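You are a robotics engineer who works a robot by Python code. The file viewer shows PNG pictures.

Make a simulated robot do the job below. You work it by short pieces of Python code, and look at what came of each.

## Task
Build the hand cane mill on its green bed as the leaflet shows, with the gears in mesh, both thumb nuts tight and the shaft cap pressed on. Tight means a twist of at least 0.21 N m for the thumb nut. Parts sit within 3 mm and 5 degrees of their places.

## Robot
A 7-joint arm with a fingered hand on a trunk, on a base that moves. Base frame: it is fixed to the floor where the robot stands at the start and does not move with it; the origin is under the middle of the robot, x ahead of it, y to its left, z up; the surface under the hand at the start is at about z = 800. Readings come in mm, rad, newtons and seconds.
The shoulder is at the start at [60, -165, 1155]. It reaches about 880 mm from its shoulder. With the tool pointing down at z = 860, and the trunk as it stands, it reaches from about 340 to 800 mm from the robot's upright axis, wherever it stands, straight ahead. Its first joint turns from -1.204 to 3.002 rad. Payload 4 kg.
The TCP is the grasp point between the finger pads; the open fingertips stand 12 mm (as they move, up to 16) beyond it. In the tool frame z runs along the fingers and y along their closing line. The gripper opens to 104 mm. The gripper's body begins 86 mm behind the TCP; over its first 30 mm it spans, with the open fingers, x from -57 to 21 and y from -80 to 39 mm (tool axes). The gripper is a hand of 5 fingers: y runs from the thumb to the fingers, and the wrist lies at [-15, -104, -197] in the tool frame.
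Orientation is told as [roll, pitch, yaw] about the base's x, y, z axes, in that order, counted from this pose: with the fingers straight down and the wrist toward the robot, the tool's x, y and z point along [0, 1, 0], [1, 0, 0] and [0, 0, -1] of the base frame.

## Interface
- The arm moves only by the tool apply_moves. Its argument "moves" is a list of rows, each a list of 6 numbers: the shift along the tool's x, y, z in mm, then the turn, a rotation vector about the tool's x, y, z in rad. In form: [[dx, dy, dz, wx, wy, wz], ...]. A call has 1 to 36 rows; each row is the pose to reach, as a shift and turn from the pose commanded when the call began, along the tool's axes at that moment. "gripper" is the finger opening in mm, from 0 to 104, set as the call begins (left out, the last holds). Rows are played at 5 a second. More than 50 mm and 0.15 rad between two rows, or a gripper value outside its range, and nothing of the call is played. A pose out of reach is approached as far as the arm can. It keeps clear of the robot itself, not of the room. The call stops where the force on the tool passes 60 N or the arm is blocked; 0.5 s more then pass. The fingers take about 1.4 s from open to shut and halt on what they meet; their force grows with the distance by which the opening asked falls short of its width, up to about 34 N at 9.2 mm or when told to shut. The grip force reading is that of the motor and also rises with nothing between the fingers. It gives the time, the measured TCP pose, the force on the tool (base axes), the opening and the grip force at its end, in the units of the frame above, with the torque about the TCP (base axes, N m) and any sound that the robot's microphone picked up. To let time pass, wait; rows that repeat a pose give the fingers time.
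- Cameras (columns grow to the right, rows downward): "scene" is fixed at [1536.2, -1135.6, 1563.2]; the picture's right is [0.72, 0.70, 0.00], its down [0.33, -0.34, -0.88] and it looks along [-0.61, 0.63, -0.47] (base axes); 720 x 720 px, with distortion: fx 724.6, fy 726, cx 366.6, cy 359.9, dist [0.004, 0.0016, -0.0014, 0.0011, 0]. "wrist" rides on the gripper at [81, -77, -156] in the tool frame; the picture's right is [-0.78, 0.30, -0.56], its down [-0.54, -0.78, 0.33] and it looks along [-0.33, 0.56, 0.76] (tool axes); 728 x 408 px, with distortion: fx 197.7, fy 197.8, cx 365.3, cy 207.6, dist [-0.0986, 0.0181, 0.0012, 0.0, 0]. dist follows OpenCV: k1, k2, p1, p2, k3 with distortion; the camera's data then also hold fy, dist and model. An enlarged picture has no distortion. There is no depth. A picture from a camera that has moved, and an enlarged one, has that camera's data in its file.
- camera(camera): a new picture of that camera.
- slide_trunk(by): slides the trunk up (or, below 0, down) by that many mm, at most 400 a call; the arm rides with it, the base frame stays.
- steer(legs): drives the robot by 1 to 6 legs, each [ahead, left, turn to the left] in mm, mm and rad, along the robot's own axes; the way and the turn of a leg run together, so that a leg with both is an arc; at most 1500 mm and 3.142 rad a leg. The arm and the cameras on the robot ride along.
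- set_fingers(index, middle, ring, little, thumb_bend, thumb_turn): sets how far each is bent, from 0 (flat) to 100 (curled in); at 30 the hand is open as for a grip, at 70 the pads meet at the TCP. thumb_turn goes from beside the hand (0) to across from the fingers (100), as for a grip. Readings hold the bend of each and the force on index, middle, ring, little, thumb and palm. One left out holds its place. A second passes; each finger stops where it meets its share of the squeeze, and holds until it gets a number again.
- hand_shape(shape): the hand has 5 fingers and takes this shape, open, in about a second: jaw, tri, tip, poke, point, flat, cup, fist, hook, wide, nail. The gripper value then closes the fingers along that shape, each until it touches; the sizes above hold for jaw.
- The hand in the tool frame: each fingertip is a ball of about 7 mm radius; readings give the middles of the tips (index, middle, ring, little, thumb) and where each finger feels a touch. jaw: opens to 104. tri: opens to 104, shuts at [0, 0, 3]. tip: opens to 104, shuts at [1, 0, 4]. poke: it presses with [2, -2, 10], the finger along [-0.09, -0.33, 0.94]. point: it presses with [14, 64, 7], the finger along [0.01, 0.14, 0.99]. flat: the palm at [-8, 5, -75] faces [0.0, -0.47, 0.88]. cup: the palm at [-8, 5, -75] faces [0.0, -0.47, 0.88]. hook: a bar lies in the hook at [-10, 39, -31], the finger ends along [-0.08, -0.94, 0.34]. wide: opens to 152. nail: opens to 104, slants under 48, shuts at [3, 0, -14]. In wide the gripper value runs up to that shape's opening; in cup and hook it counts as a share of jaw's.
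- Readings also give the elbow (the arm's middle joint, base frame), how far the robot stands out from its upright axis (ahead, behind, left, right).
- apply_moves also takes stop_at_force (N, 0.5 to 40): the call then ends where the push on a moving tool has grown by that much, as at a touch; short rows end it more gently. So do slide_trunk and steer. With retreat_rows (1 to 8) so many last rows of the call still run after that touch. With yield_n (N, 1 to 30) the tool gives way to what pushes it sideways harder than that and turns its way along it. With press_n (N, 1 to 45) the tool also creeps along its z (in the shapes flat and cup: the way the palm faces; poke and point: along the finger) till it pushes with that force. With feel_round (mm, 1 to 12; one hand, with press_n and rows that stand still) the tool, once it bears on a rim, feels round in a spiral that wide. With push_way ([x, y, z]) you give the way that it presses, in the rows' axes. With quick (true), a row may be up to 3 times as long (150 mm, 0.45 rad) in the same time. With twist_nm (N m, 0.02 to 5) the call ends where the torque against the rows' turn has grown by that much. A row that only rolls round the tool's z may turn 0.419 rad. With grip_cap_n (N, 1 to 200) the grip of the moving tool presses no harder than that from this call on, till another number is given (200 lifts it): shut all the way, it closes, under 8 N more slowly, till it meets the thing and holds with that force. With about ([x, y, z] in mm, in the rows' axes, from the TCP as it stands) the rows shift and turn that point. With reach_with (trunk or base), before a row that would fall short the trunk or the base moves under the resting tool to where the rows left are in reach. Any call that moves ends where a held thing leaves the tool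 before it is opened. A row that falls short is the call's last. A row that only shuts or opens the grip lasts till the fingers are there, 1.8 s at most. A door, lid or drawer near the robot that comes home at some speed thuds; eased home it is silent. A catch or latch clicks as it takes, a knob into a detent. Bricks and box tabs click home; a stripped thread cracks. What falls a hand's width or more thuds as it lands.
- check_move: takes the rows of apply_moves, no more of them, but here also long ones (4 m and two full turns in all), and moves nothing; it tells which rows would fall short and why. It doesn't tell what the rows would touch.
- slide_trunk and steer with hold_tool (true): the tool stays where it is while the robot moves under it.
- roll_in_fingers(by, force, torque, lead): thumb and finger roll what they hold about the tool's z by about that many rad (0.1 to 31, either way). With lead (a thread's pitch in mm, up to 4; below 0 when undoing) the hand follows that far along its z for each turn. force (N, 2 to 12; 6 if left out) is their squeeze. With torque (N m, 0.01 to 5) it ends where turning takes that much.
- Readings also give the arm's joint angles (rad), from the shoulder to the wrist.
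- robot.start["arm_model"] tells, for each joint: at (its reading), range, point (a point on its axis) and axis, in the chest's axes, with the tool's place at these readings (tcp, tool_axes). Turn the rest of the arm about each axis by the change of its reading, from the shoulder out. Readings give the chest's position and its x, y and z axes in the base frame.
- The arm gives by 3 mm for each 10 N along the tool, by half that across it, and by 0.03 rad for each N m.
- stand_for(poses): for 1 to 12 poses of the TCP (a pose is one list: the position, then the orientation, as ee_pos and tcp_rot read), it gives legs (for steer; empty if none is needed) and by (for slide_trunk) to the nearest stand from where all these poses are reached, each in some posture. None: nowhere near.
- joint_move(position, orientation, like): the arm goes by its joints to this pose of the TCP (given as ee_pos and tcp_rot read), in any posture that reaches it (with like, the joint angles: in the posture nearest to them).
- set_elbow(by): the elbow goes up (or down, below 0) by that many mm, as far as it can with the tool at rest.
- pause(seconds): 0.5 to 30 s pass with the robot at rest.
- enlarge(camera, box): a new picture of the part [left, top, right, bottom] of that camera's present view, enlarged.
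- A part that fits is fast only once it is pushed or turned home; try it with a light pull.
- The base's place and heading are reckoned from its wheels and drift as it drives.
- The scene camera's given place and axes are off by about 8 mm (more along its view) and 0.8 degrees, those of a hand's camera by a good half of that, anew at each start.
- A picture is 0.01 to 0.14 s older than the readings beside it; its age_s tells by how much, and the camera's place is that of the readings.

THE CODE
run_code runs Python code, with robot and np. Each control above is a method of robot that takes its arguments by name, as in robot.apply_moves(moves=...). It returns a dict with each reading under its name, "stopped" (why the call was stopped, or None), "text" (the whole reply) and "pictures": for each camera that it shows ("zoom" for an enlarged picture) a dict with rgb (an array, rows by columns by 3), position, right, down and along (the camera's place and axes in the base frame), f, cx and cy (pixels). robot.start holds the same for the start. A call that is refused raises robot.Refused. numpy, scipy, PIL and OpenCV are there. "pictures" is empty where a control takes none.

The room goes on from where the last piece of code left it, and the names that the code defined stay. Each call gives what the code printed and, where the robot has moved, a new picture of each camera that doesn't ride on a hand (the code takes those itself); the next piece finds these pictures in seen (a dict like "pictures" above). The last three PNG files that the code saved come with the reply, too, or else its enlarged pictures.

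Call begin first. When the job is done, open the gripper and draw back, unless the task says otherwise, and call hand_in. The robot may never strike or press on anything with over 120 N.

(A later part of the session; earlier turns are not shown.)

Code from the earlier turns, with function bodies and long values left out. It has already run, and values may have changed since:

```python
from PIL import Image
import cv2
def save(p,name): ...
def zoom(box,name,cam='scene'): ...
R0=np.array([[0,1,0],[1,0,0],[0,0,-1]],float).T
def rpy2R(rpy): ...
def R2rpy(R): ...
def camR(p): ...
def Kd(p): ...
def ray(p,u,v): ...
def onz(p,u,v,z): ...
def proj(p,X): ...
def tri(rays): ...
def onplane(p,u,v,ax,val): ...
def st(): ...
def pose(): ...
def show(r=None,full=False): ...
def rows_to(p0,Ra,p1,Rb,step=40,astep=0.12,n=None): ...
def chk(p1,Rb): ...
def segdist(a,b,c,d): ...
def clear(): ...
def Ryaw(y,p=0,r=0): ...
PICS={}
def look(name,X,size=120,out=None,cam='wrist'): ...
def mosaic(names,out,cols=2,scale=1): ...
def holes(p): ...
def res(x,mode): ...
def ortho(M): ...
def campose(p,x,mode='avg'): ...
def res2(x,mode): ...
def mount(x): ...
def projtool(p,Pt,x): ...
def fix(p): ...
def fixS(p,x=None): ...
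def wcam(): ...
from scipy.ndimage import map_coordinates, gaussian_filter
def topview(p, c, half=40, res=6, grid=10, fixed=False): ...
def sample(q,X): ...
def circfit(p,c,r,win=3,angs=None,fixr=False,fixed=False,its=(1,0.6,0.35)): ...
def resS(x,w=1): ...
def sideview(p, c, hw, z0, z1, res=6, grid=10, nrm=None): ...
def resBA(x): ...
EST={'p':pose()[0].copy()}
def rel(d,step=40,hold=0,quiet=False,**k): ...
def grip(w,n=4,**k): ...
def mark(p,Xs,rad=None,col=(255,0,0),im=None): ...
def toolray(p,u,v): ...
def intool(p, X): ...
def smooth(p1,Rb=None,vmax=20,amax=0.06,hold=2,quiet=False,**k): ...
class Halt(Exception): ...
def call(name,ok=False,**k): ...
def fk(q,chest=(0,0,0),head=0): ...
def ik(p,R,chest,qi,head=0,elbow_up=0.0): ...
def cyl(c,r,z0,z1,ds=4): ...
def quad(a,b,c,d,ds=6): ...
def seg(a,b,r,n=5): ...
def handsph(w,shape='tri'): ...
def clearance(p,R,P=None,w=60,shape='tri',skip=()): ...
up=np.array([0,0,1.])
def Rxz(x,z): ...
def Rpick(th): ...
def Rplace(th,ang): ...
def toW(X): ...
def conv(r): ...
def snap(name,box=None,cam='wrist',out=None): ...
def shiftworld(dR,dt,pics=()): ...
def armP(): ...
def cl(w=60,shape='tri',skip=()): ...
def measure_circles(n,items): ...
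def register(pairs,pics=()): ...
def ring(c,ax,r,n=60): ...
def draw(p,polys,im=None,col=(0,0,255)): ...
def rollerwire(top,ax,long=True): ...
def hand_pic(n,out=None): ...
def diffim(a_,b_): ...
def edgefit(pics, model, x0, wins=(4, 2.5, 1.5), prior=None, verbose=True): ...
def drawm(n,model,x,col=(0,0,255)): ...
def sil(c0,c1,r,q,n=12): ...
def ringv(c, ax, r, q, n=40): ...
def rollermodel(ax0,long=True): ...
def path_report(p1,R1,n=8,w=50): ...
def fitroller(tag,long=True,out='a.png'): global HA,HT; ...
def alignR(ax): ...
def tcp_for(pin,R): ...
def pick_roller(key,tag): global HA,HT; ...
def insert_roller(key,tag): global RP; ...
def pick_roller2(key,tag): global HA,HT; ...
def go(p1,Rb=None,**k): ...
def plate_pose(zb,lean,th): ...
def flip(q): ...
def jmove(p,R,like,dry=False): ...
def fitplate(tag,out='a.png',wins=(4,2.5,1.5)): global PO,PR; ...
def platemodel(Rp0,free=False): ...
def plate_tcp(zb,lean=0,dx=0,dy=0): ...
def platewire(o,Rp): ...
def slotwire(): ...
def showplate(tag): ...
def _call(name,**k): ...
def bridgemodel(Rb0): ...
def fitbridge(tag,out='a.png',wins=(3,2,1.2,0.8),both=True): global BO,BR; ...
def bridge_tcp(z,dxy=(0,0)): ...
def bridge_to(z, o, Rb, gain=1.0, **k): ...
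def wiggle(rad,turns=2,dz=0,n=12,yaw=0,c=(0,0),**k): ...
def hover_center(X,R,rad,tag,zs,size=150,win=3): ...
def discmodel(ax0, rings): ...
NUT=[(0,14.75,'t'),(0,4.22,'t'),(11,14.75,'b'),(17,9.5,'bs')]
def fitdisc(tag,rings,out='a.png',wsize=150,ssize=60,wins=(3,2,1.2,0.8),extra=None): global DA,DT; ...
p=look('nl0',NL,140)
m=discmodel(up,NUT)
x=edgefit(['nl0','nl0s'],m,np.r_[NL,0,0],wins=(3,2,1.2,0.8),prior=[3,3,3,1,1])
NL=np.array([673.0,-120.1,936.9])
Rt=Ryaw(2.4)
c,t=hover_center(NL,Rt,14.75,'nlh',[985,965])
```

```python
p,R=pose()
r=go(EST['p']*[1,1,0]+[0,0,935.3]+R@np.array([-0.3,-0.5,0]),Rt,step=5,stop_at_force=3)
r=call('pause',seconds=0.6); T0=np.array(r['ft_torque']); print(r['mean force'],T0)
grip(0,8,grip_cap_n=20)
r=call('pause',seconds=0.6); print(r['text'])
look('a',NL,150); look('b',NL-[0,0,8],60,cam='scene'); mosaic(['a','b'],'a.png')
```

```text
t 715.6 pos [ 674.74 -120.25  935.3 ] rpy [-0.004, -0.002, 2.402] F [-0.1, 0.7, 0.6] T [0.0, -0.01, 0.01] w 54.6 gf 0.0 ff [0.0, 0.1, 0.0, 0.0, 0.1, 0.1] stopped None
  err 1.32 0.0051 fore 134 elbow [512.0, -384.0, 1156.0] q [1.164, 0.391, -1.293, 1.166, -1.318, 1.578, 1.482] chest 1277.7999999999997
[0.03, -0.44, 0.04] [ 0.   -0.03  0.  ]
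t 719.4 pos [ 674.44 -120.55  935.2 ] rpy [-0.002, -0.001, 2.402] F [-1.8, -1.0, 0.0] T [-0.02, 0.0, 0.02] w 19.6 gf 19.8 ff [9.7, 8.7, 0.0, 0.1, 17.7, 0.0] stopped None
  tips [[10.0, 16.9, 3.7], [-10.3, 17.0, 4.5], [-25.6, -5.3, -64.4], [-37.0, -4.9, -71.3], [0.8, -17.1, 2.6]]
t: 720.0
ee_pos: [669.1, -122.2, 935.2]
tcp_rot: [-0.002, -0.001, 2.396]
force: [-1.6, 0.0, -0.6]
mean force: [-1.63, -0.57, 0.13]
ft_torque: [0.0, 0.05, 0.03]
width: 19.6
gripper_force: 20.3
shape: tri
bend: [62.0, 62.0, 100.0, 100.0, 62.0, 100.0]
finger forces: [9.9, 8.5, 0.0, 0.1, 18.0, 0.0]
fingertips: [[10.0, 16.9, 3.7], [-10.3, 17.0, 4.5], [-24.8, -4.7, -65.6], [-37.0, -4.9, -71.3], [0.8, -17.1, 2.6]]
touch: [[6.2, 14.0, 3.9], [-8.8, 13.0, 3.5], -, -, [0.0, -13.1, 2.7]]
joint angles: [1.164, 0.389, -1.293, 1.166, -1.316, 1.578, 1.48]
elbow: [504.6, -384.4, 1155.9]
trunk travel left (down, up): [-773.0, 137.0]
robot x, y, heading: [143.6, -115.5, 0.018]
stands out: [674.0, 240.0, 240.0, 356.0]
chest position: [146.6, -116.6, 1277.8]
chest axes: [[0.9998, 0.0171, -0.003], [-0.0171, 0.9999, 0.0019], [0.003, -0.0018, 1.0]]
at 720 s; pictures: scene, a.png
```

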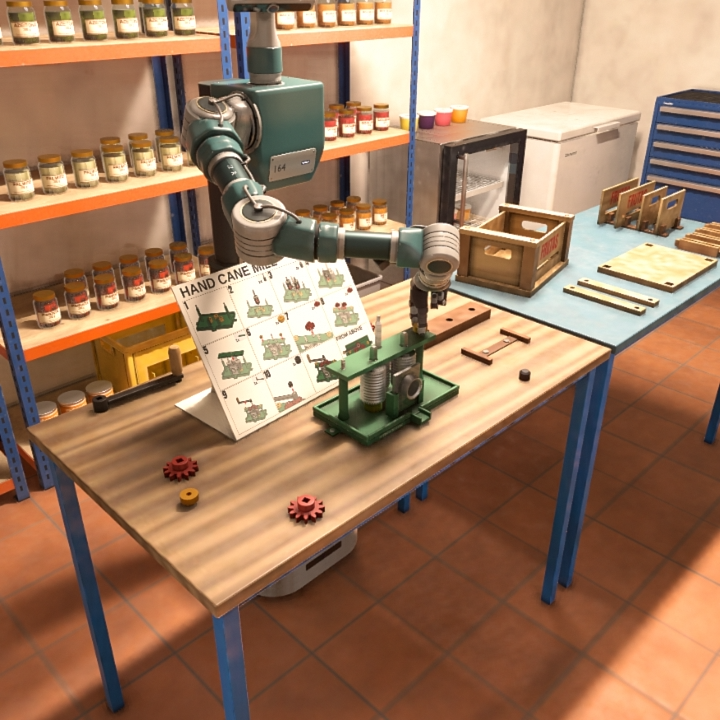

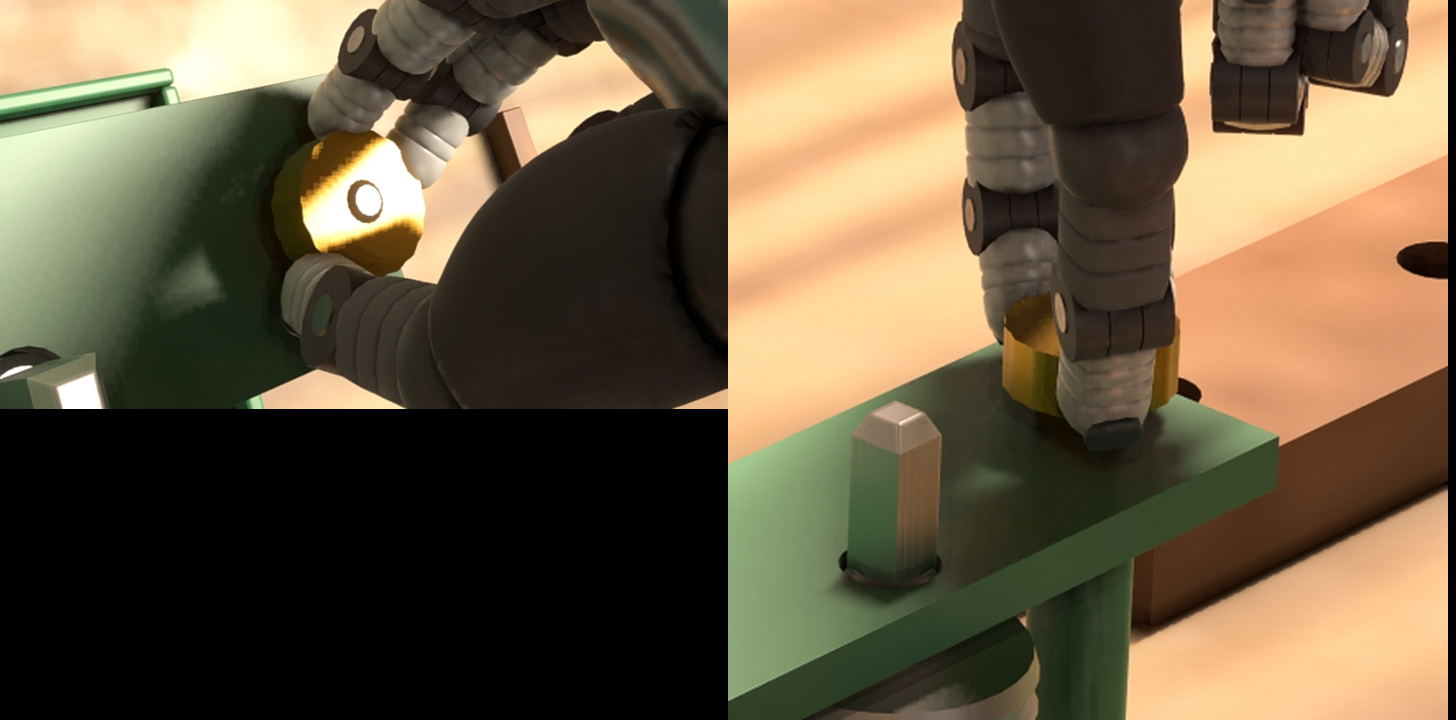

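```python
def meanT(n=4):
    Ts=[];Fs=[]
    for i in range(n):
        r=call('pause',seconds=0.5); Ts.append(r['ft_torque']); Fs.append(r['mean force'])
    return np.mean(Ts,0),np.mean(Fs,0)
def tighten(target=0.3,step=0.05,nmax=10,about=(0,0.8,0)):
    for i in range(nmax):
        r=call('apply_moves',moves=[[0,0,0,0,0,step/2],[0,0,0,0,0,step]]+[[0,0,0,0,0,step]]*2,about=list(about))
        T,F=meanT(2); r=st()
        print(round(r['tcp_rot'][2],3),'T',T.round(3),'F',F.round(1),'ff',r['finger forces'][:2],r['finger forces'][4],'tips',[r['fingertips'][k] for k in (0,1,4)],'q7',r['joint angles'][6])
        if T[2]>target or np.linalg.norm(F)>12: break
    return T
print(meanT())
tighten(0.3,0.05,6)
look('a',NL,150); look('b',NL-[0,0,8],60,cam='scene'); mosaic(['a','b'],'a.png')
```

```text
(array([0.02, 0.01, 0.07]), array([-1.16, -0.26,  0.33]))
2.352 T [0.04 0.03 0.1 ] F [-0.3  1.7 -0.3] ff [11.0, 9.9] 19.7 tips [[10.3, 16.2, 3.9], [-8.8, 17.5, 3.8], [-1.4, -17.6, 2.7]] q7 1.529
2.302 T [0.01 0.03 0.16] F [0.3 1.  1. ] ff [12.4, 9.3] 20.9 tips [[8.5, 17.7, 3.8], [-7.4, 17.7, 3.8], [-1.0, -19.2, 2.6]] q7 1.571
2.255 T [0.03 0.04 0.21] F [0.8 3.5 1. ] ff [12.7, 9.8] 20.8 tips [[8.5, 17.7, 3.8], [-7.4, 17.7, 3.8], [-1.0, -19.2, 2.6]] q7 1.614
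2.2 T [ 0.04  0.01 -0.08] F [-11.    0.2   0.4] ff [5.7, 15.3] 22.8 tips [[7.5, 10.6, 2.4], [-8.3, 17.2, 2.8], [11.2, -10.3, 1.9]] q7 1.674
2.15 T [ 0.04  0.01 -0.14] F [-15.1  -3.6   1.1] ff [2.5, 16.8] 25.4 tips [[9.0, 11.2, 1.5], [-8.4, 17.1, 3.7], [10.0, -10.1, 0.6]] q7 1.716
at 732 s; pictures: scene, a.png
```

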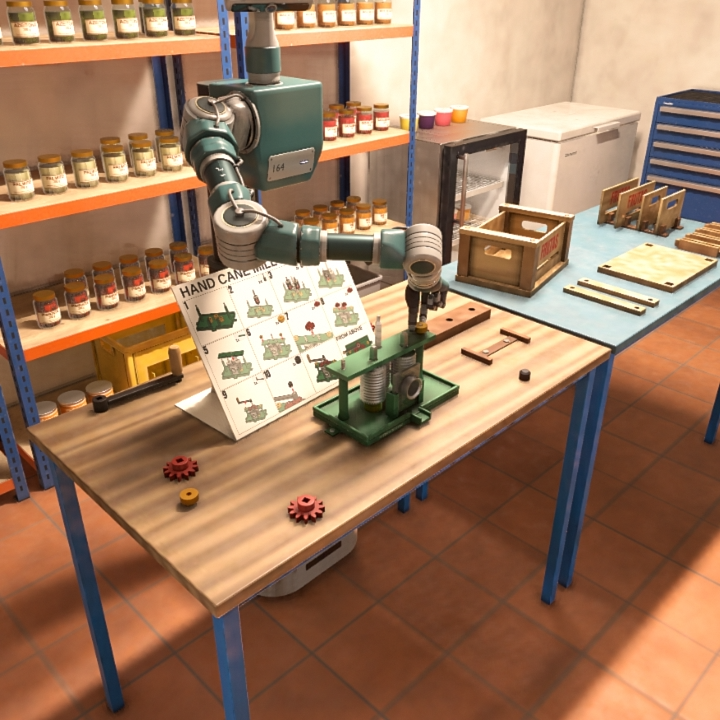

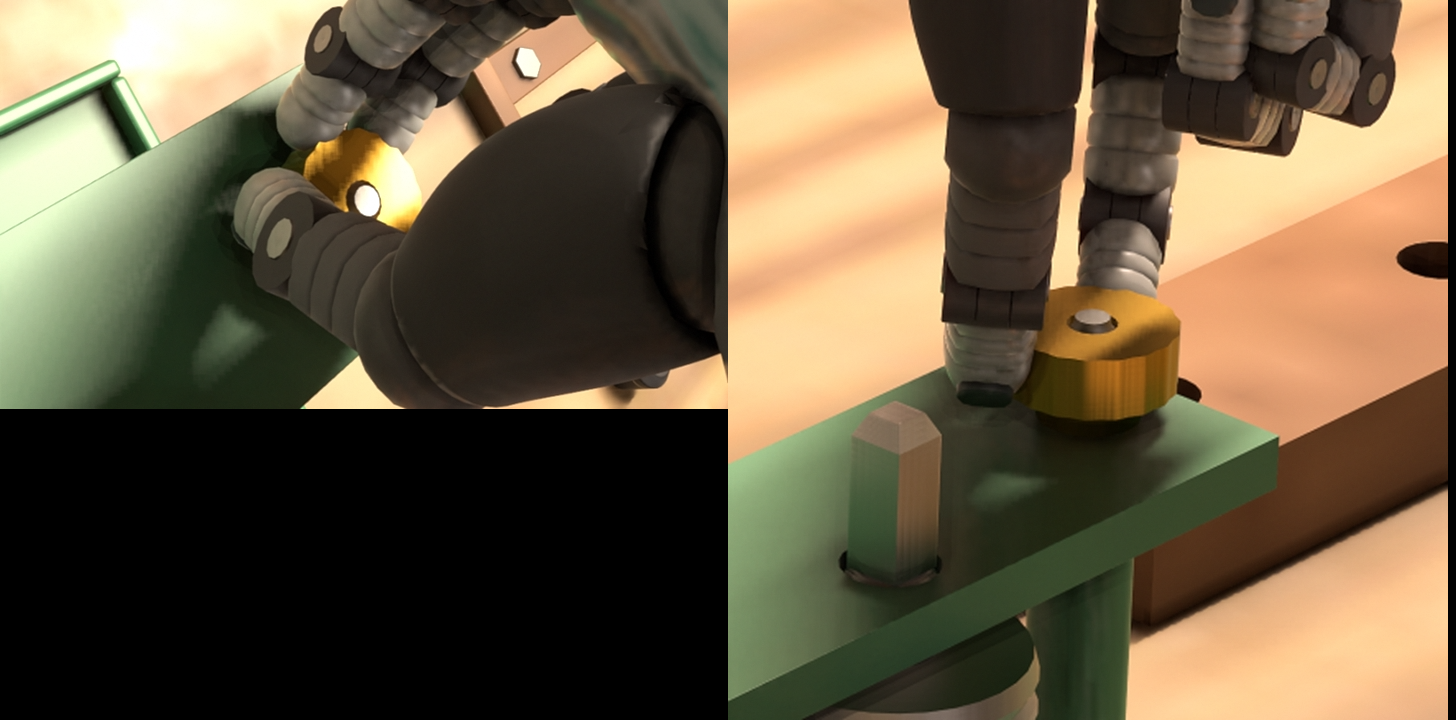

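```python
grip(50,6)
Rt=Ryaw(2.4)
go([673.3,-120.2,935.3],Rt,astep=0.06,stop_at_force=4)
p=look('nl2',NL,150); c,r_,q=circfit(p,NL,14.75,3,its=(1,1,0.6,0.35)); print(c,r_,q,intool(p,c))
print(meanT(2))
look('b',NL-[0,0,8],60,cam='scene'); mosaic([mark(p,[c],14.75),'b'],'a.png')
```

```text
t 735.2 pos [ 668.15 -122.19  934.3 ] rpy [0.009, -0.009, 2.15] F [-0.1, 0.4, -0.6] T [-0.02, 0.03, 0.01] w 51.0 gf 0.1 ff [0.1, 0.1, 0.1, 0.0, 0.0, 0.0] stopped None
  tips [[8.0, 33.3, 3.3], [-8.9, 31.8, 4.6], [-24.6, -7.8, -54.9], [-37.4, -7.9, -62.8], [-0.4, -32.1, 2.9]]
t 736.9 pos [ 679.43 -118.62  937.  ] rpy [-0.001, 0.012, 2.398] F [-0.7, -0.9, 0.1] T [0.03, 0.0, -0.01] w 51.0 gf 0.0 ff [0.0, 0.0, 0.0, 0.1, 0.0, 0.1] stopped None
  err 6.55 0.0121 fore 140 elbow [516.0, -381.0, 1160.0] q [1.175, 0.384, -1.297, 1.157, -1.325, 1.574, 1.485] chest 1277.9999999999998
[ 673.08 -120.87  936.9 ] 14.656099887687116 0.8666666666666667 [ 4.13  3.73 -0.4 ]
(array([-0.01, -0.03,  0.01]), array([-0.03, -0.08,  0.3 ]))
at 738 s; pictures: scene, a.png
```

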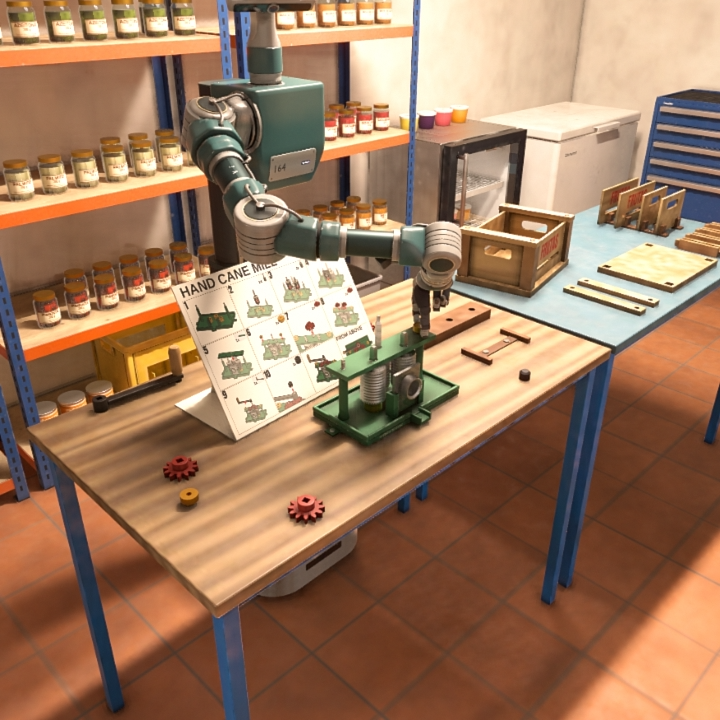

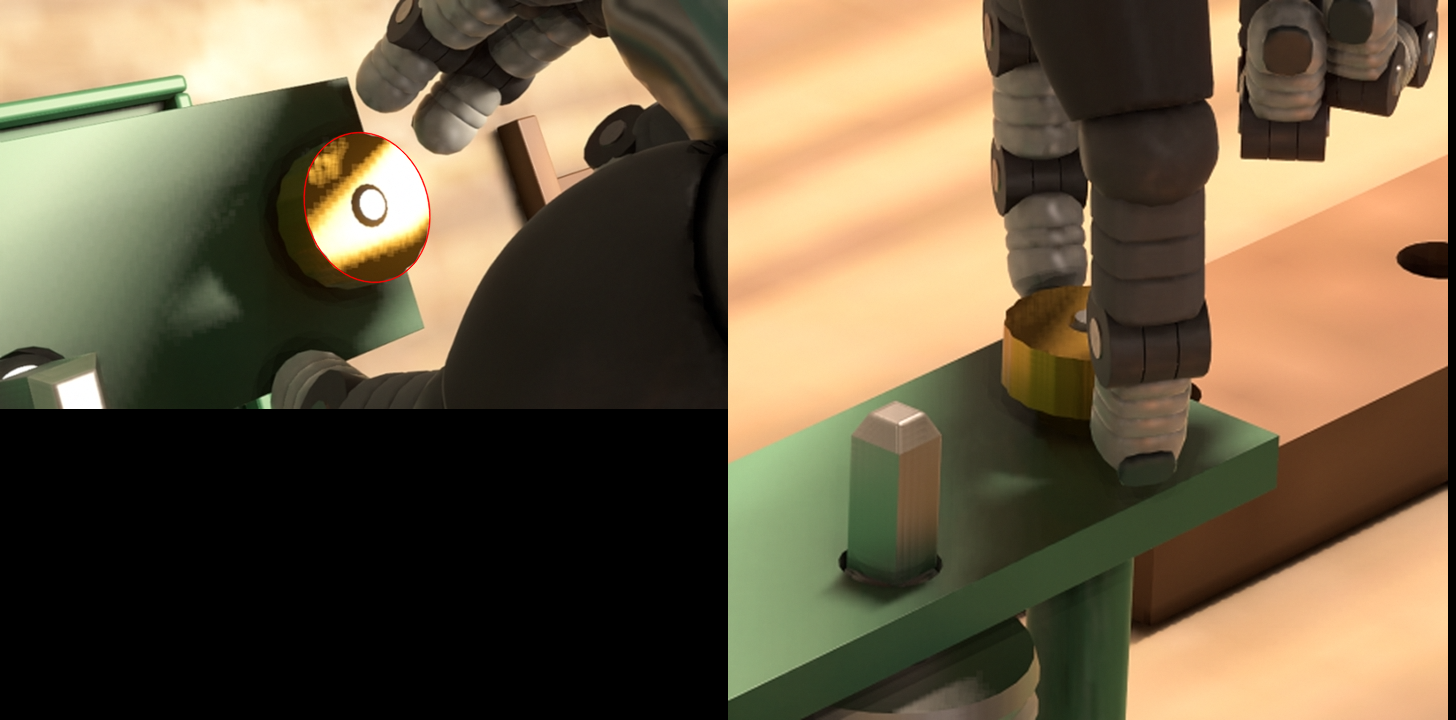

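```python
def center_on(X,rad,want,z,R,tag='cen',its=3,tol=0.5,size=150):
    X=np.array(X,float)
    for i in range(its):
        p=look(tag,X,size); c,r_,q=circfit(p,X,rad,3,its=(1,1,0.6,0.35)); t=intool(p,c); pp,RR=pose()
        d=RR@np.array([t[0]-want[0],t[1]-want[1],0]); d[2]=z-pp[2]; print(c,round(r_,2),round(q,2),'tool',t,'d',d)
        if q<0.5: print('bad fit'); return c,t
        if np.linalg.norm(d[:2])<tol and abs(d[2])<0.8: break
        if i==its-1: break
        EST['p']=pp.copy(); r=go(pp+d*(1 if np.linalg.norm(d)>3 else 0.7),R,step=2,stop_at_force=4,quiet=True); X=c
    return c,t
c,t=center_on(NL,14.75,(0.8,0.8),935.3,Rt,its=4,tol=0.6)
grip(0,8,grip_cap_n=30)
print(meanT(2)); print(st()['touch'])
```

```text
[ 672.65 -119.07  936.9 ] 14.81 0.81 tool [3.77 3.98 0.48] d [-4.35 -0.04 -1.9 ]
[ 672.33 -120.77  936.9 ] 14.71 0.91 tool [ 1.5   0.5  -2.53] d [-0.25 -0.71 -0.1 ]
[ 672.65 -120.35  936.9 ] 14.78 0.9 tool [ 1.3   0.34 -1.61] d [ 0.01 -0.68 -0.5 ]
[ 672.98 -121.06  936.9 ] 14.78 0.93 tool [ 0.73  1.05 -1.64] d [-0.14  0.22  0.3 ]
t 743.2 pos [ 674.74 -120.35  934.5 ] rpy [0.001, -0.001, 2.4] F [-0.2, -1.3, 0.6] T [0.03, 0.03, 0.04] w 19.1 gf 21.6 ff [10.1, 8.6, 0.1, 0.0, 20.5, 0.1] stopped None
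  tips [[9.8, 17.1, 3.9], [-9.6, 17.0, 3.3], [-24.5, -5.0, -65.0], [-37.1, -6.4, -70.1], [0.4, -18.2, 2.8]]
(array([-0.03,  0.01,  0.01]), array([ 0.92, -1.49, -0.17]))
[[7.7, 13.9, 3.7], [-7.2, 13.3, 2.7], None, None, [0.6, -13.5, 2.9]]
at 744 s; pictures: scene, 716_zoom.png, 718_zoom.png, 720_zoom.png
```

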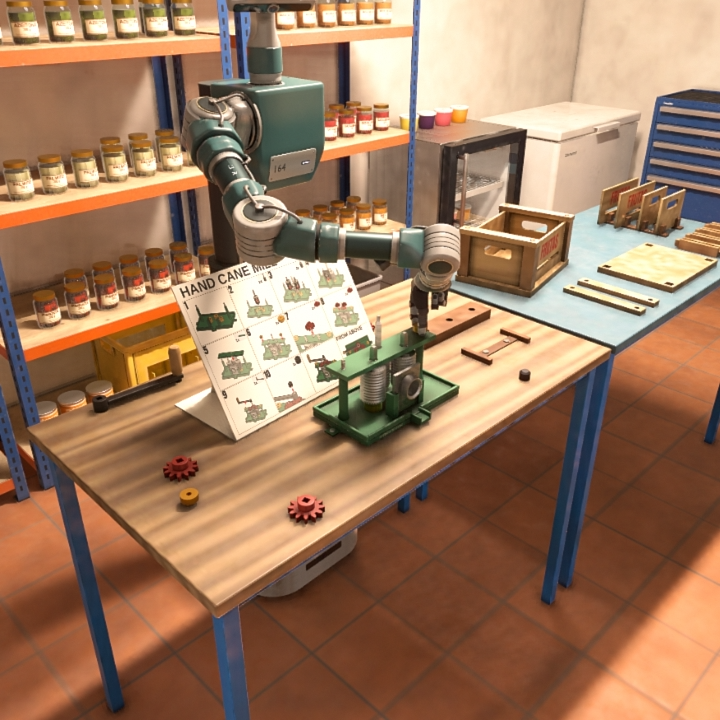

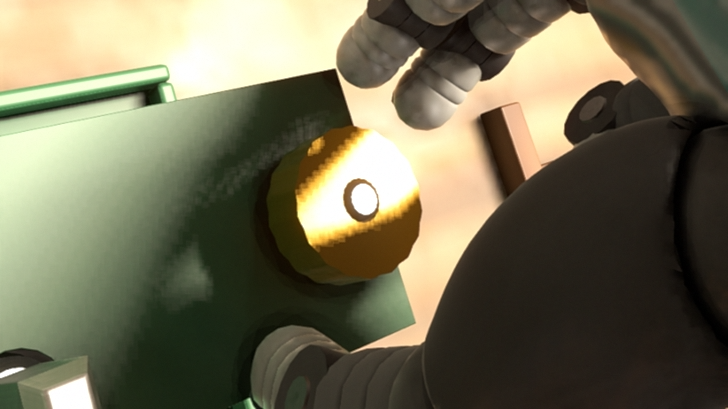

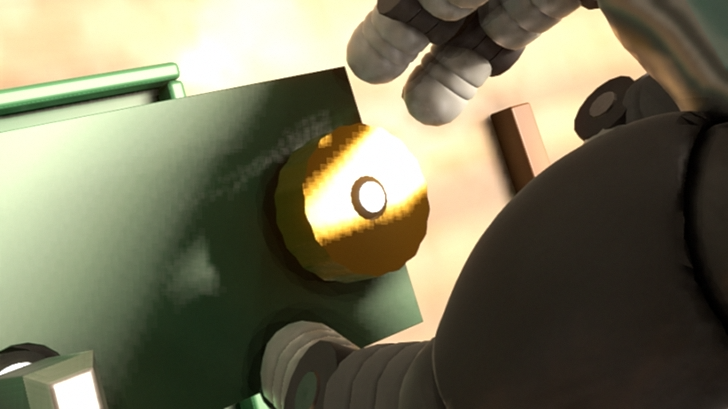

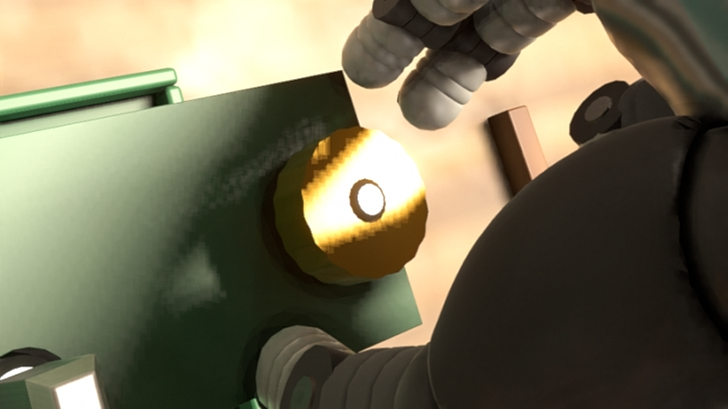

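```python
def tighten(target=0.3,step=0.05,nmax=10,about=(0,0.8,0),nm=2,shift=(0,0,0)):
    for i in range(nmax):
        row=list(shift)+[0,0,step]
        r=call('apply_moves',moves=[[x/2 for x in row],row,row,row],about=list(about))
        T,F=meanT(nm); r=st(); Ft=pose()[1].T@F
        print(round(r['tcp_rot'][2],3),'T',T.round(3).tolist(),'Ftool',Ft.round(1),'ff',r['finger forces'][:2],r['finger forces'][4],'touch',[r['touch'][k] for k in (0,1,4)] if 'touch' in r else None,'q7',r['joint angles'][6])
        if T[2]>target or np.linalg.norm(F)>8: break
    return T
look('t0',NL,90)
T=tighten(0.2,0.04,5,about=(0.7,1.0,0))
look('t1',NL,90); mosaic(['t0','t1'],'a.png')
```

```text
2.359 T [-0.02, 0.0, 0.04] Ftool [-1.7 -0.  -0. ] ff [15.1, 15.7] 28.4 touch [[7.0, 12.8, 4.8], [-6.2, 12.5, 3.4], [0.3, -14.0, 3.3]] q7 1.518
2.328 T [-0.015, 0.02, 0.16] Ftool [-2.3  1.3 -0.3] ff [18.9, 16.8] 29.6 touch [[6.5, 13.7, 4.7], [-6.7, 12.9, 3.5], [0.4, -14.0, 3.5]] q7 1.545
2.282 T [0.02, 0.005, 0.16] Ftool [-3.7  1.6 -0. ] ff [17.4, 10.7] 27.4 touch [[7.5, 15.6, 4.0], [-6.7, 11.0, 2.9], [3.4, -13.3, 2.6]] q7 1.583
2.243 T [0.05, 0.04, 0.015] Ftool [-5.9  2.5 -0.1] ff [17.8, 12.9] 28.4 touch [[4.8, 15.0, 4.5], [-8.9, 11.7, 2.6], [1.2, -12.8, 3.0]] q7 1.62
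2.201 T [0.07, 0.01, 0.005] Ftool [-3.8  2.3  0. ] ff [17.0, 13.4] 27.8 touch [[4.9, 14.3, 4.2], [-9.3, 11.4, 3.2], [-0.4, -12.8, 3.4]] q7 1.658
at 754 s; pictures: scene, a.png
```

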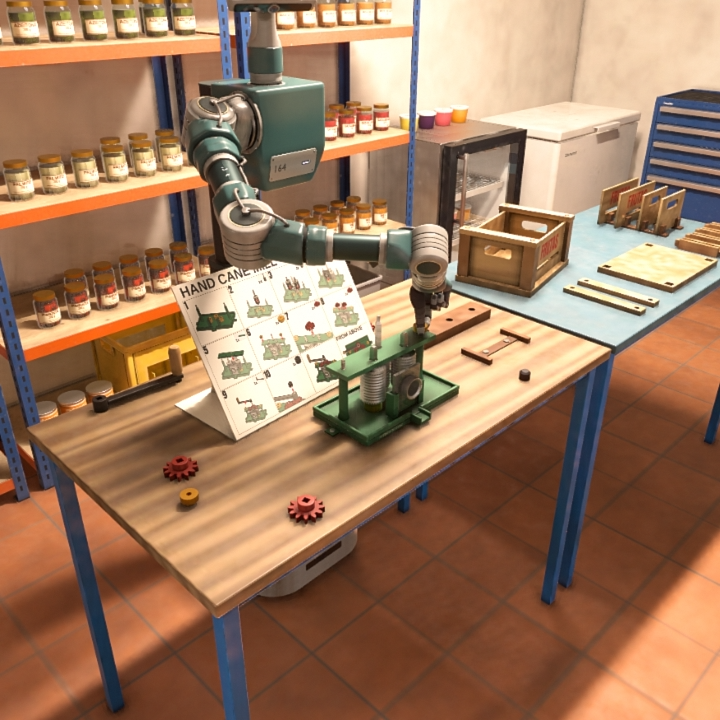

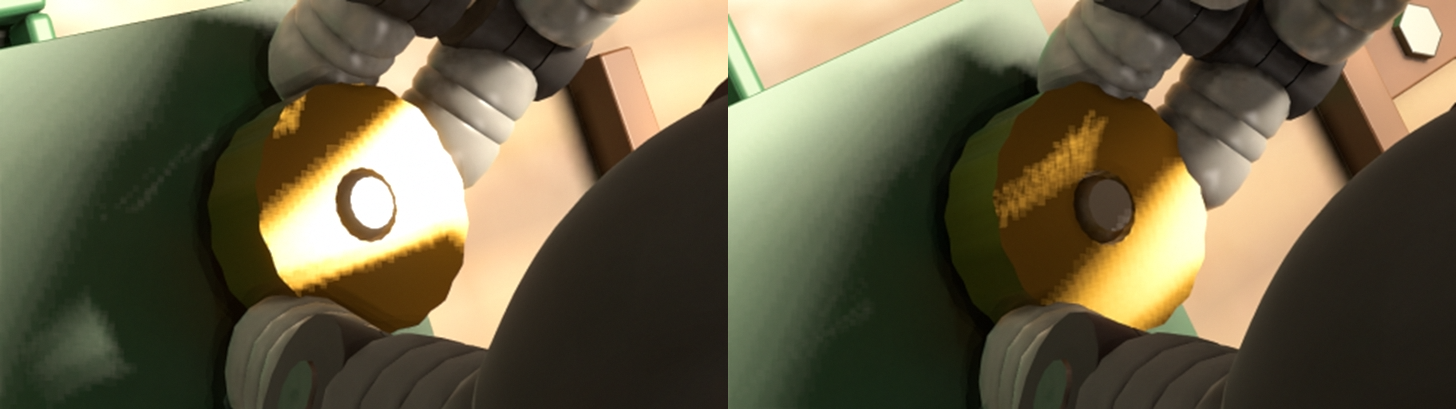

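```python
print(st()['text'])
names=['nb11','nl0','nlh1','nl2','cen','t0','t1']
ims=[]
for n in names[1:]:
    p=PICS[n]; c,r_,q=circfit(p,NL,14.75,3,its=(1,1,0.6,0.35))
    im=topview(p,c,20,10,0); cv2.putText(im,n,(5,20),0,0.7,(255,0,0),2); ims.append(im)
mosaic(ims,'a.png',cols=3)
look('b',NL-[0,0,8],40,cam='scene',out='b.png');
```

```text
t: 754.5
ee_pos: [670.7, -120.6, 934.8]
tcp_rot: [-0.002, -0.008, 2.195]
force: [0.8, 4.2, -0.1]
mean force: [1.64, 3.73, 0.17]
ft_torque: [0.06, 0.03, -0.02]
width: 16.9
gripper_force: 30.4
shape: tri
bend: [61.0, 64.0, 100.0, 100.0, 62.0, 100.0]
finger forces: [17.0, 13.4, 0.0, 0.1, 27.8, 0.1]
fingertips: [[6.3, 17.9, 4.3], [-11.3, 16.5, 2.8], [-24.5, -2.7, -66.2], [-37.1, -6.4, -70.1], [-2.2, -18.4, 3.1]]
touch: [[4.9, 14.3, 4.2], [-9.3, 11.4, 3.2], -, -, [-0.4, -12.8, 3.4]]
joint angles: [1.136, 0.454, -1.272, 1.251, -1.323, 1.457, 1.658]
elbow: [496.7, -404.9, 1152.1]
trunk travel left (down, up): [-773.0, 137.0]
robot x, y, heading: [143.7, -115.5, 0.018]
stands out: [659.0, 240.0, 240.0, 376.0]
chest position: [148.4, -115.9, 1278.5]
chest axes: [[0.9998, 0.0171, -0.0035], [-0.0171, 0.9999, 0.0012], [0.0035, -0.0011, 1.0]]
at 754 s; pictures: a.png, b.png
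```

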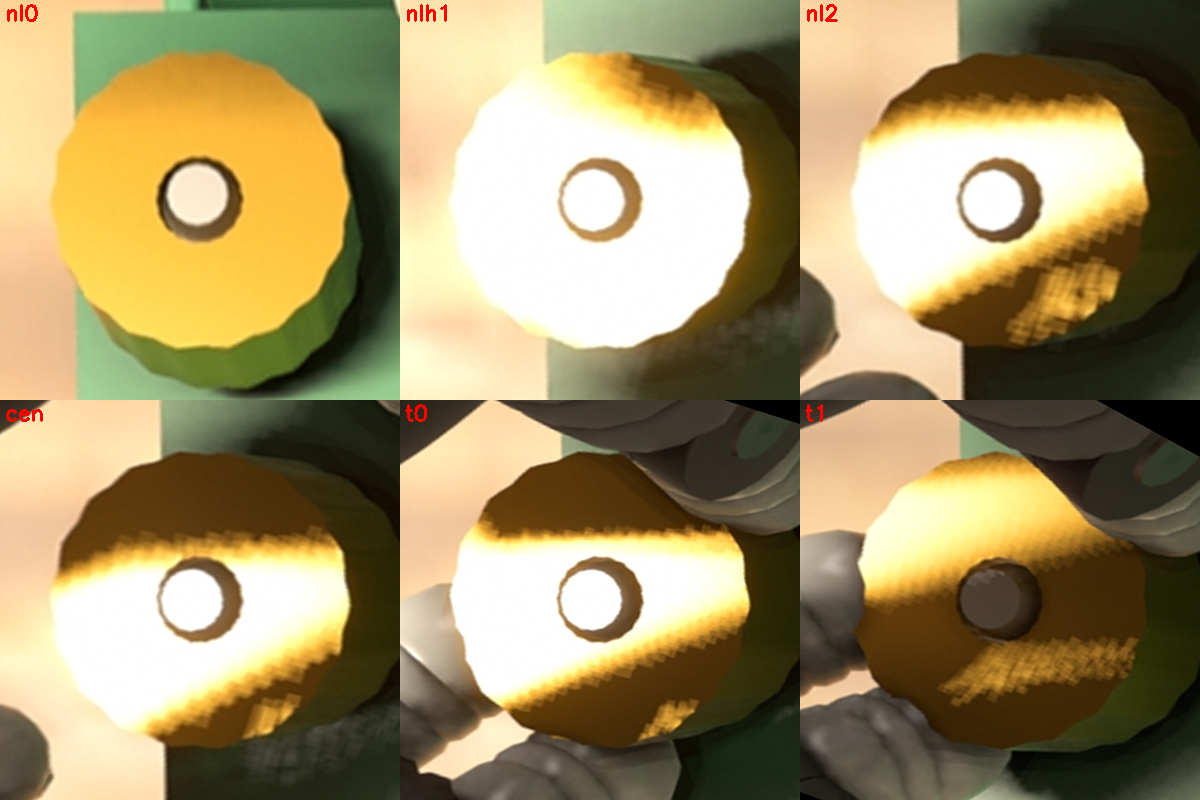

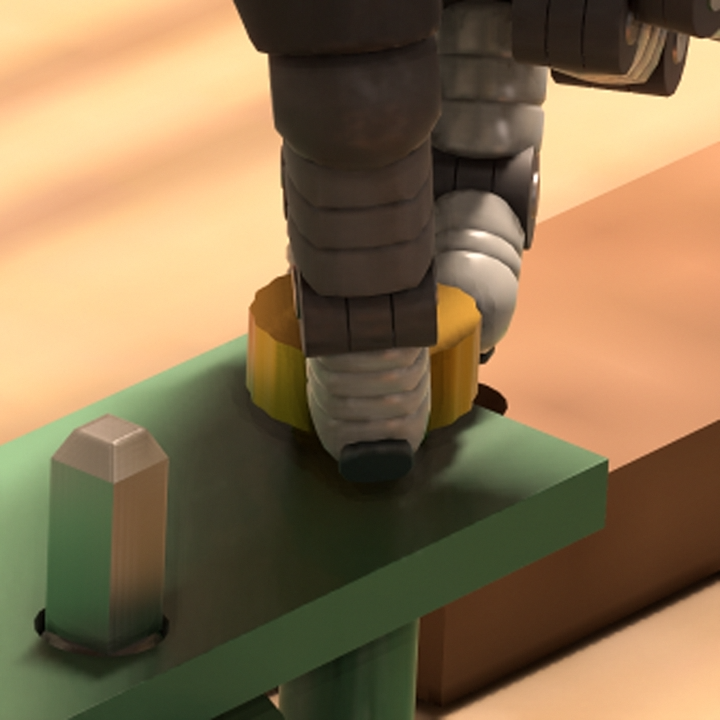

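```python
def knurl(n,X,rad=14.75,ks=(18,),verbose=True):
    p=PICS[n]; c,r_,q=circfit(p,X,rad,3,its=(1,1,0.6,0.35)); qq=fix(p)
    th=np.linspace(0,2*np.pi,720,endpoint=False); D=np.c_[np.cos(th),np.sin(th),0*th]; rr=r_+np.linspace(-0.8,0.8,81)
    I,_,_=sample(qq,c+D[:,None]*rr[None,:,None]); I=gaussian_filter(I,(1,5,0),mode='nearest')
    G=np.linalg.norm(np.gradient(I,axis=1),axis=2); j=G.argmax(1); g=G.max(1); ok=(j>3)&(j<77)&(g>0.25)
    d=rr[j]-r_; d=d-gaussian_filter(d*ok,30,mode='wrap')/np.maximum(gaussian_filter(ok*1.0,30,mode='wrap'),1e-3)
    out=[]
    for k in ks:
        z=np.sum(ok*np.clip(d,-0.4,0.4)*np.exp(1j*k*th))/ok.sum()*2; out.append((k,round(abs(z),3),round(np.angle(z)/k,3)))
    if verbose: print(n,c.round(1),round(r_,2),round(ok.mean(),2),out)
    return out
for n in names[1:]: knurl(n,NL,ks=(16,18,20))
```

```text
nl0 [ 673.1 -120.1  936.9] 14.79 1.0 [(16, np.float64(0.017), np.float64(0.137)), (18, np.float64(0.171), np.float64(-0.149)), (20, np.float64(0.008), np.float64(0.059))]
nlh1 [ 672.  -120.4  936.9] 14.81 1.0 [(16, np.float64(0.036), np.float64(0.093)), (18, np.float64(0.136), np.float64(-0.156)), (20, np.float64(0.03), np.float64(-0.007))]
nl2 [ 673.1 -120.9  936.9] 14.66 1.0 [(16, np.float64(0.026), np.float64(0.055)), (18, np.float64(0.141), np.float64(0.127)), (20, np.float64(0.066), np.float64(-0.016))]
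cen [ 673.  -121.1  936.9] 14.77 1.0 [(16, np.float64(0.014), np.float64(0.129)), (18, np.float64(0.146), np.float64(0.144)), (20, np.float64(0.036), np.float64(-0.005))]
t0 [ 672.9 -121.   936.9] 14.71 0.99 [(16, np.float64(0.026), np.float64(-0.024)), (18, np.float64(0.138), np.float64(0.16)), (20, np.float64(0.053), np.float64(-0.098))]
t1 [ 673.  -120.3  936.9] 14.72 0.94 [(16, np.float64(0.037), np.float64(-0.061)), (18, np.float64(0.122), np.float64(0.023)), (20, np.float64(0.025), np.float64(-0.089))]
at 754 s; pictures: none, as the robot has not moved
```

```python
def tstep(step,about=(0,0.8,0),n=1,shift=(0,0,0),X=None,**k):
    row=np.array(list(shift)+[0,0,step])
    r=call('apply_moves',moves=[list(row*(i+1)/n) for i in range(n)],about=list(about),**k); T1=r['ft_torque'][2]; s=r['stopped']; t1=r['t']
    T,F=meanT(1); r=st(); Ft=pose()[1].T@F
    look('tk',X,90); ph=knurl('tk',X,verbose=False)[0]
    print(round(r['tcp_rot'][2],3),'Tz',T1,T[2].round(3),'ph',float(ph[2]),float(ph[1]),'Ft',Ft.round(1),'ff',r['finger forces'][:2],r['finger forces'][4],'tips',[r['fingertips'][k][:2] for k in (0,1,4)],'q7',r['joint angles'][6],s)
    return max(T1,T[2]),Ft,s
for i in range(6):
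    T,Ft,s=tstep(0.04,X=NL)
    if T>0.3 or np.linalg.norm(Ft)>9: break
save(PICS['tk'],'a.png')
```

```text
2.157 Tz -0.01 -0.02 ph 0.026 0.119 Ft [-1.7  2.6  0. ] ff [16.5, 13.6] 26.9 tips [[6.3, 17.9], [-11.3, 16.5], [-2.9, -18.4]] q7 1.7 None
2.121 Tz 0.04 -0.09 ph 0.03 0.111 Ft [-2.6  1.6 -0.3] ff [14.6, 11.9] 25.9 tips [[10.1, 16.7], [-9.9, 15.7], [-3.0, -17.8]] q7 1.735 None
2.086 Tz 0.06 0.11 ph 0.032 0.143 Ft [-0.1  1.  -1. ] ff [13.7, 14.5] 27.9 tips [[14.4, 14.5], [-10.0, 17.2], [-3.2, -16.3]] q7 1.772 None
2.044 Tz 0.27 0.25 ph -0.165 0.131 Ft [-7.8  0.6 -0.8] ff [23.6, 16.8] 31.3 tips [[-0.2, 18.5], [-11.1, 13.9], [1.0, -18.3]] q7 1.812 None
1.991 Tz -0.13 -0.1 ph -0.151 0.11 Ft [-11.7   0.7   0.1] ff [17.5, 13.5] 26.8 tips [[8.5, 19.8], [-9.4, 14.4], [1.0, -18.3]] q7 1.862 None
at 760 s; pictures: scene, a.png
```

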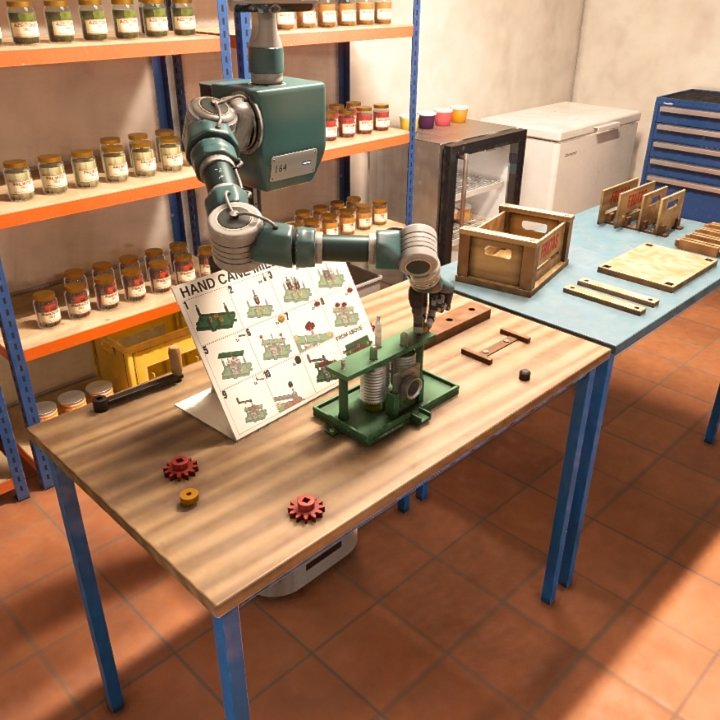

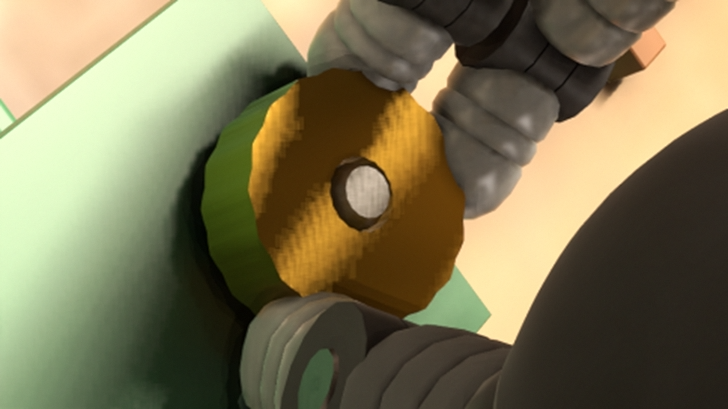

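```python
grip(50,6)
EST['p']=pose()[0].copy()
Rt=Ryaw(2.4)
go([673.8,-120.4,935.3],Rt,astep=0.06,stop_at_force=4)
c,t=center_on(NL,14.75,(0.5,0.8),935.3,Rt,its=4,tol=0.6)
knurl('cen',NL)
grip(0,10,grip_cap_n=26)
T0,F0=meanT(1); print(T0,F0)
r=call('apply_moves',moves=[[0,0,0,0,0,0.03*(i+1)] for i in range(20)],about=[0.5,0.8,0],twist_nm=0.3); print(r['text'])
T,F=meanT(1); print(T,F, st()['fingertips'])
look('tk',NL,90,out='a.png'); knurl('tk',NL);
```

```text
t 763.1 pos [ 676.13 -118.74  935.1 ] rpy [-0.001, -0.007, 1.993] F [0.1, -0.3, 0.7] T [-0.03, 0.0, -0.04] w 50.4 gf 0.1 ff [0.0, 0.0, 0.0, 0.0, 0.0, 0.1] stopped None
  tips [[8.5, 32.3, 4.1], [-9.0, 31.8, 3.4], [-25.0, -6.9, -54.7], [-36.0, -8.0, -61.9], [-0.3, -33.4, 3.3]]
t 765.2 pos [ 671.95 -121.47  933.5 ] rpy [-0.001, -0.004, 2.401] F [-0.1, 0.4, 1.0] T [0.0, 0.01, 0.0] w 50.4 gf 0.0 ff [0.0, 0.0, 0.1, 0.0, 0.0, 0.1] stopped None
  err 2.79 0.0044 fore 134 elbow [514.0, -386.0, 1154.0] q [1.164, 0.394, -1.299, 1.173, -1.312, 1.574, 1.485] chest 1278.5999999999997
[ 671.65 -120.23  936.9 ] 14.79 0.86 tool [-1.92  0.72 -2.14] d [1.69 1.73 1.8 ]
[ 672.   -121.29  936.9 ] 14.72 0.93 tool [ 0.01  0.6  -1.57] d [ 0.48  0.23 -0.4 ]
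cen [ 672.  -121.3  936.9] 14.72 1.0 [(18, np.float64(0.125), np.float64(-0.141))]
t 769.5 pos [ 672.44 -120.86  935.2 ] rpy [0.002, 0.004, 2.409] F [-0.7, 1.9, -0.2] T [0.03, 0.04, -0.07] w 19.7 gf 25.8 ff [11.6, 13.9, 0.0, 0.1, 24.1, 0.1] stopped None
  tips [[9.4, 16.4, 4.0], [-7.9, 16.7, 4.7], [-25.0, -5.0, -65.6], [-35.5, -5.4, -71.3], [1.2, -19.4, 1.6]]
[ 0.07  0.04 -0.05] [-0.81  2.06 -0.1 ]
t: 774.2
ee_pos: [667.8, -122.4, 934.7]
tcp_rot: [0.006, 0.002, 2.046]
force: [-3.0, -0.5, 0.1]
ft_torque: [-0.03, 0.05, 0.3]
width: 17.9
gripper_force: 25.6
shape: tri
bend: [64.0, 62.0, 100.0, 100.0, 60.0, 100.0]
finger forces: [18.0, 13.9, 0.0, 0.1, 23.3, 0.1]
fingertips: [[10.8, 15.0, 3.5], [-8.7, 17.2, 4.1], [-25.2, -4.0, -65.1], [-37.1, -5.1, -70.7], [1.2, -19.4, 1.6]]
touch: [[6.8, 11.8, 4.3], [-7.3, 14.2, 3.5], -, -, [0.6, -12.8, 1.6]]
joint angles: [1.122, 0.497, -1.271, 1.325, -1.347, 1.37, 1.813]
elbow: [488.8, -419.4, 1151.3]
joints allow a turn about the tool's z of: [0.873, -5.236]
trunk travel left (down, up): [-773.0, 137.0]
robot x, y, heading: [143.7, -115.5, 0.018]
stands out: [644.0, 240.0, 240.0, 390.0]
chest position: [146.7, -117.1, 1278.0]
chest axes: [[0.9998, 0.0172, -0.0025], [-0.0172, 0.9998, 0.0021], [0.0025, -0.002, 1.0]]
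stopped in row 13: the torque grew by the amount asked; the commanded pose is now the measured one
[0.   0.05 0.31] [-3.   -0.53  0.01] [[10.8, 15.0, 3.5], [-8.7, 17.2, 4.1], [-25.2, -4.0, -65.1], [-37.1, -5.1, -70.7], [1.2, -19.4, 1.6]]
tk [ 673.1 -120.3  936.9] 14.64 0.92 [(18, np.float64(0.125), np.float64(0.174))]
at 775 s; pictures: scene, a.png
```

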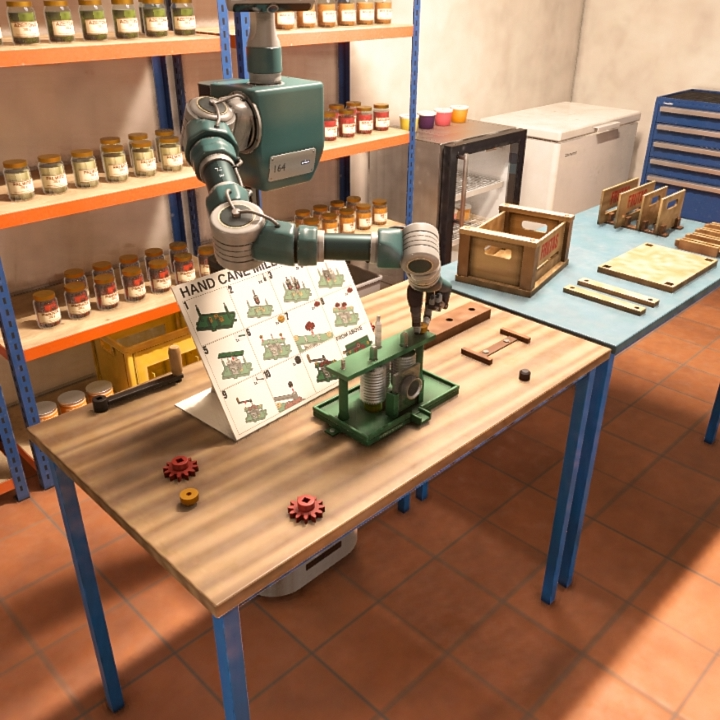

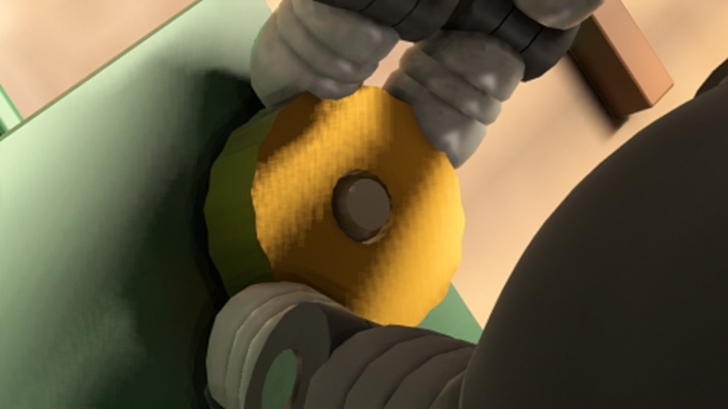

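```python
grip(52,6)
EST['p']=pose()[0].copy()
look('tk2',NL,90); knurl('tk2',NL)
rel([0,0,40],step=8,stop_at_force=4)
go([673,-120,1030],Ryaw(2.2),step=20)
print(st()['joint angles'])
for y in (3.3,4.4): print(y, clearance(np.array([673,-120,1030.]),Ryaw(y),None,52,'tri'))
p0,Ra=pose()
rows=[[0,0,0,0,0,-(2*np.pi-2.2)*(i+1)/12] for i in range(12)]
print(robot.check_move(moves=rows)['text'])
save(PICS['tk2'],'a.png')
```

```text
t 777.0 pos [ 673.85 -121.45  935.7 ] rpy [0.006, 0.003, 2.045] F [-0.3, 0.7, -0.1] T [0.0, 0.0, -0.02] w 51.6 gf 0.1 ff [0.1, 0.0, 0.0, 0.1, 0.0, 0.1] stopped None
  tips [[8.5, 34.0, 4.0], [-8.9, 32.9, 4.0], [-25.0, -6.9, -55.7], [-35.7, -7.8, -61.5], [0.1, -33.6, 3.1]]
tk2 [ 673.6 -120.9  936.9] 14.69 1.0 [(18, np.float64(0.159), np.float64(-0.166))]
t 779.0 pos [ 672.85 -121.16  975.6 ] rpy [0.006, 0.003, 2.045] F [0.1, 1.0, -0.2] T [-0.02, 0.01, 0.02] w 51.6 gf 0.0 ff [0.0, 0.1, 0.0, 0.0, 0.0, 0.1] stopped None
t 780.1 pos [ 672.44 -119.96 1029.5 ] rpy [0.006, -0.002, 2.201] F [0.8, 0.2, 0.9] T [0.02, -0.01, 0.01] w 51.6 gf 0.1 ff [0.0, 0.1, 0.1, 0.1, 0.1, 0.0] stopped None
  err 0.75 0.0065 fore 164 elbow [515.0, -412.0, 1192.0] q [1.269, 0.482, -1.225, 1.353, -1.246, 1.564, 1.808] chest 1278.6999999999998
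[1.269, 0.482, -1.225, 1.353, -1.246, 1.564, 1.808]
3.3 {'postL': (83, 'hand'), 'rear': (87, 'hand'), 'L': (89, 'hand')}
4.4 {'rear': (68, 'hand'), 'L': (72, 'hand'), 'postL': (83, 'hand')}
every row is in reach
fingertips at the last pose, as now bent (base frame): [[701.0, -112.0, 1026.0], [700.0, -130.0, 1026.0], [660.0, -145.0, 1085.0], [659.0, -156.0, 1092.0], [633.0, -120.0, 1026.0]]
at 780 s; pictures: scene, a.png
```

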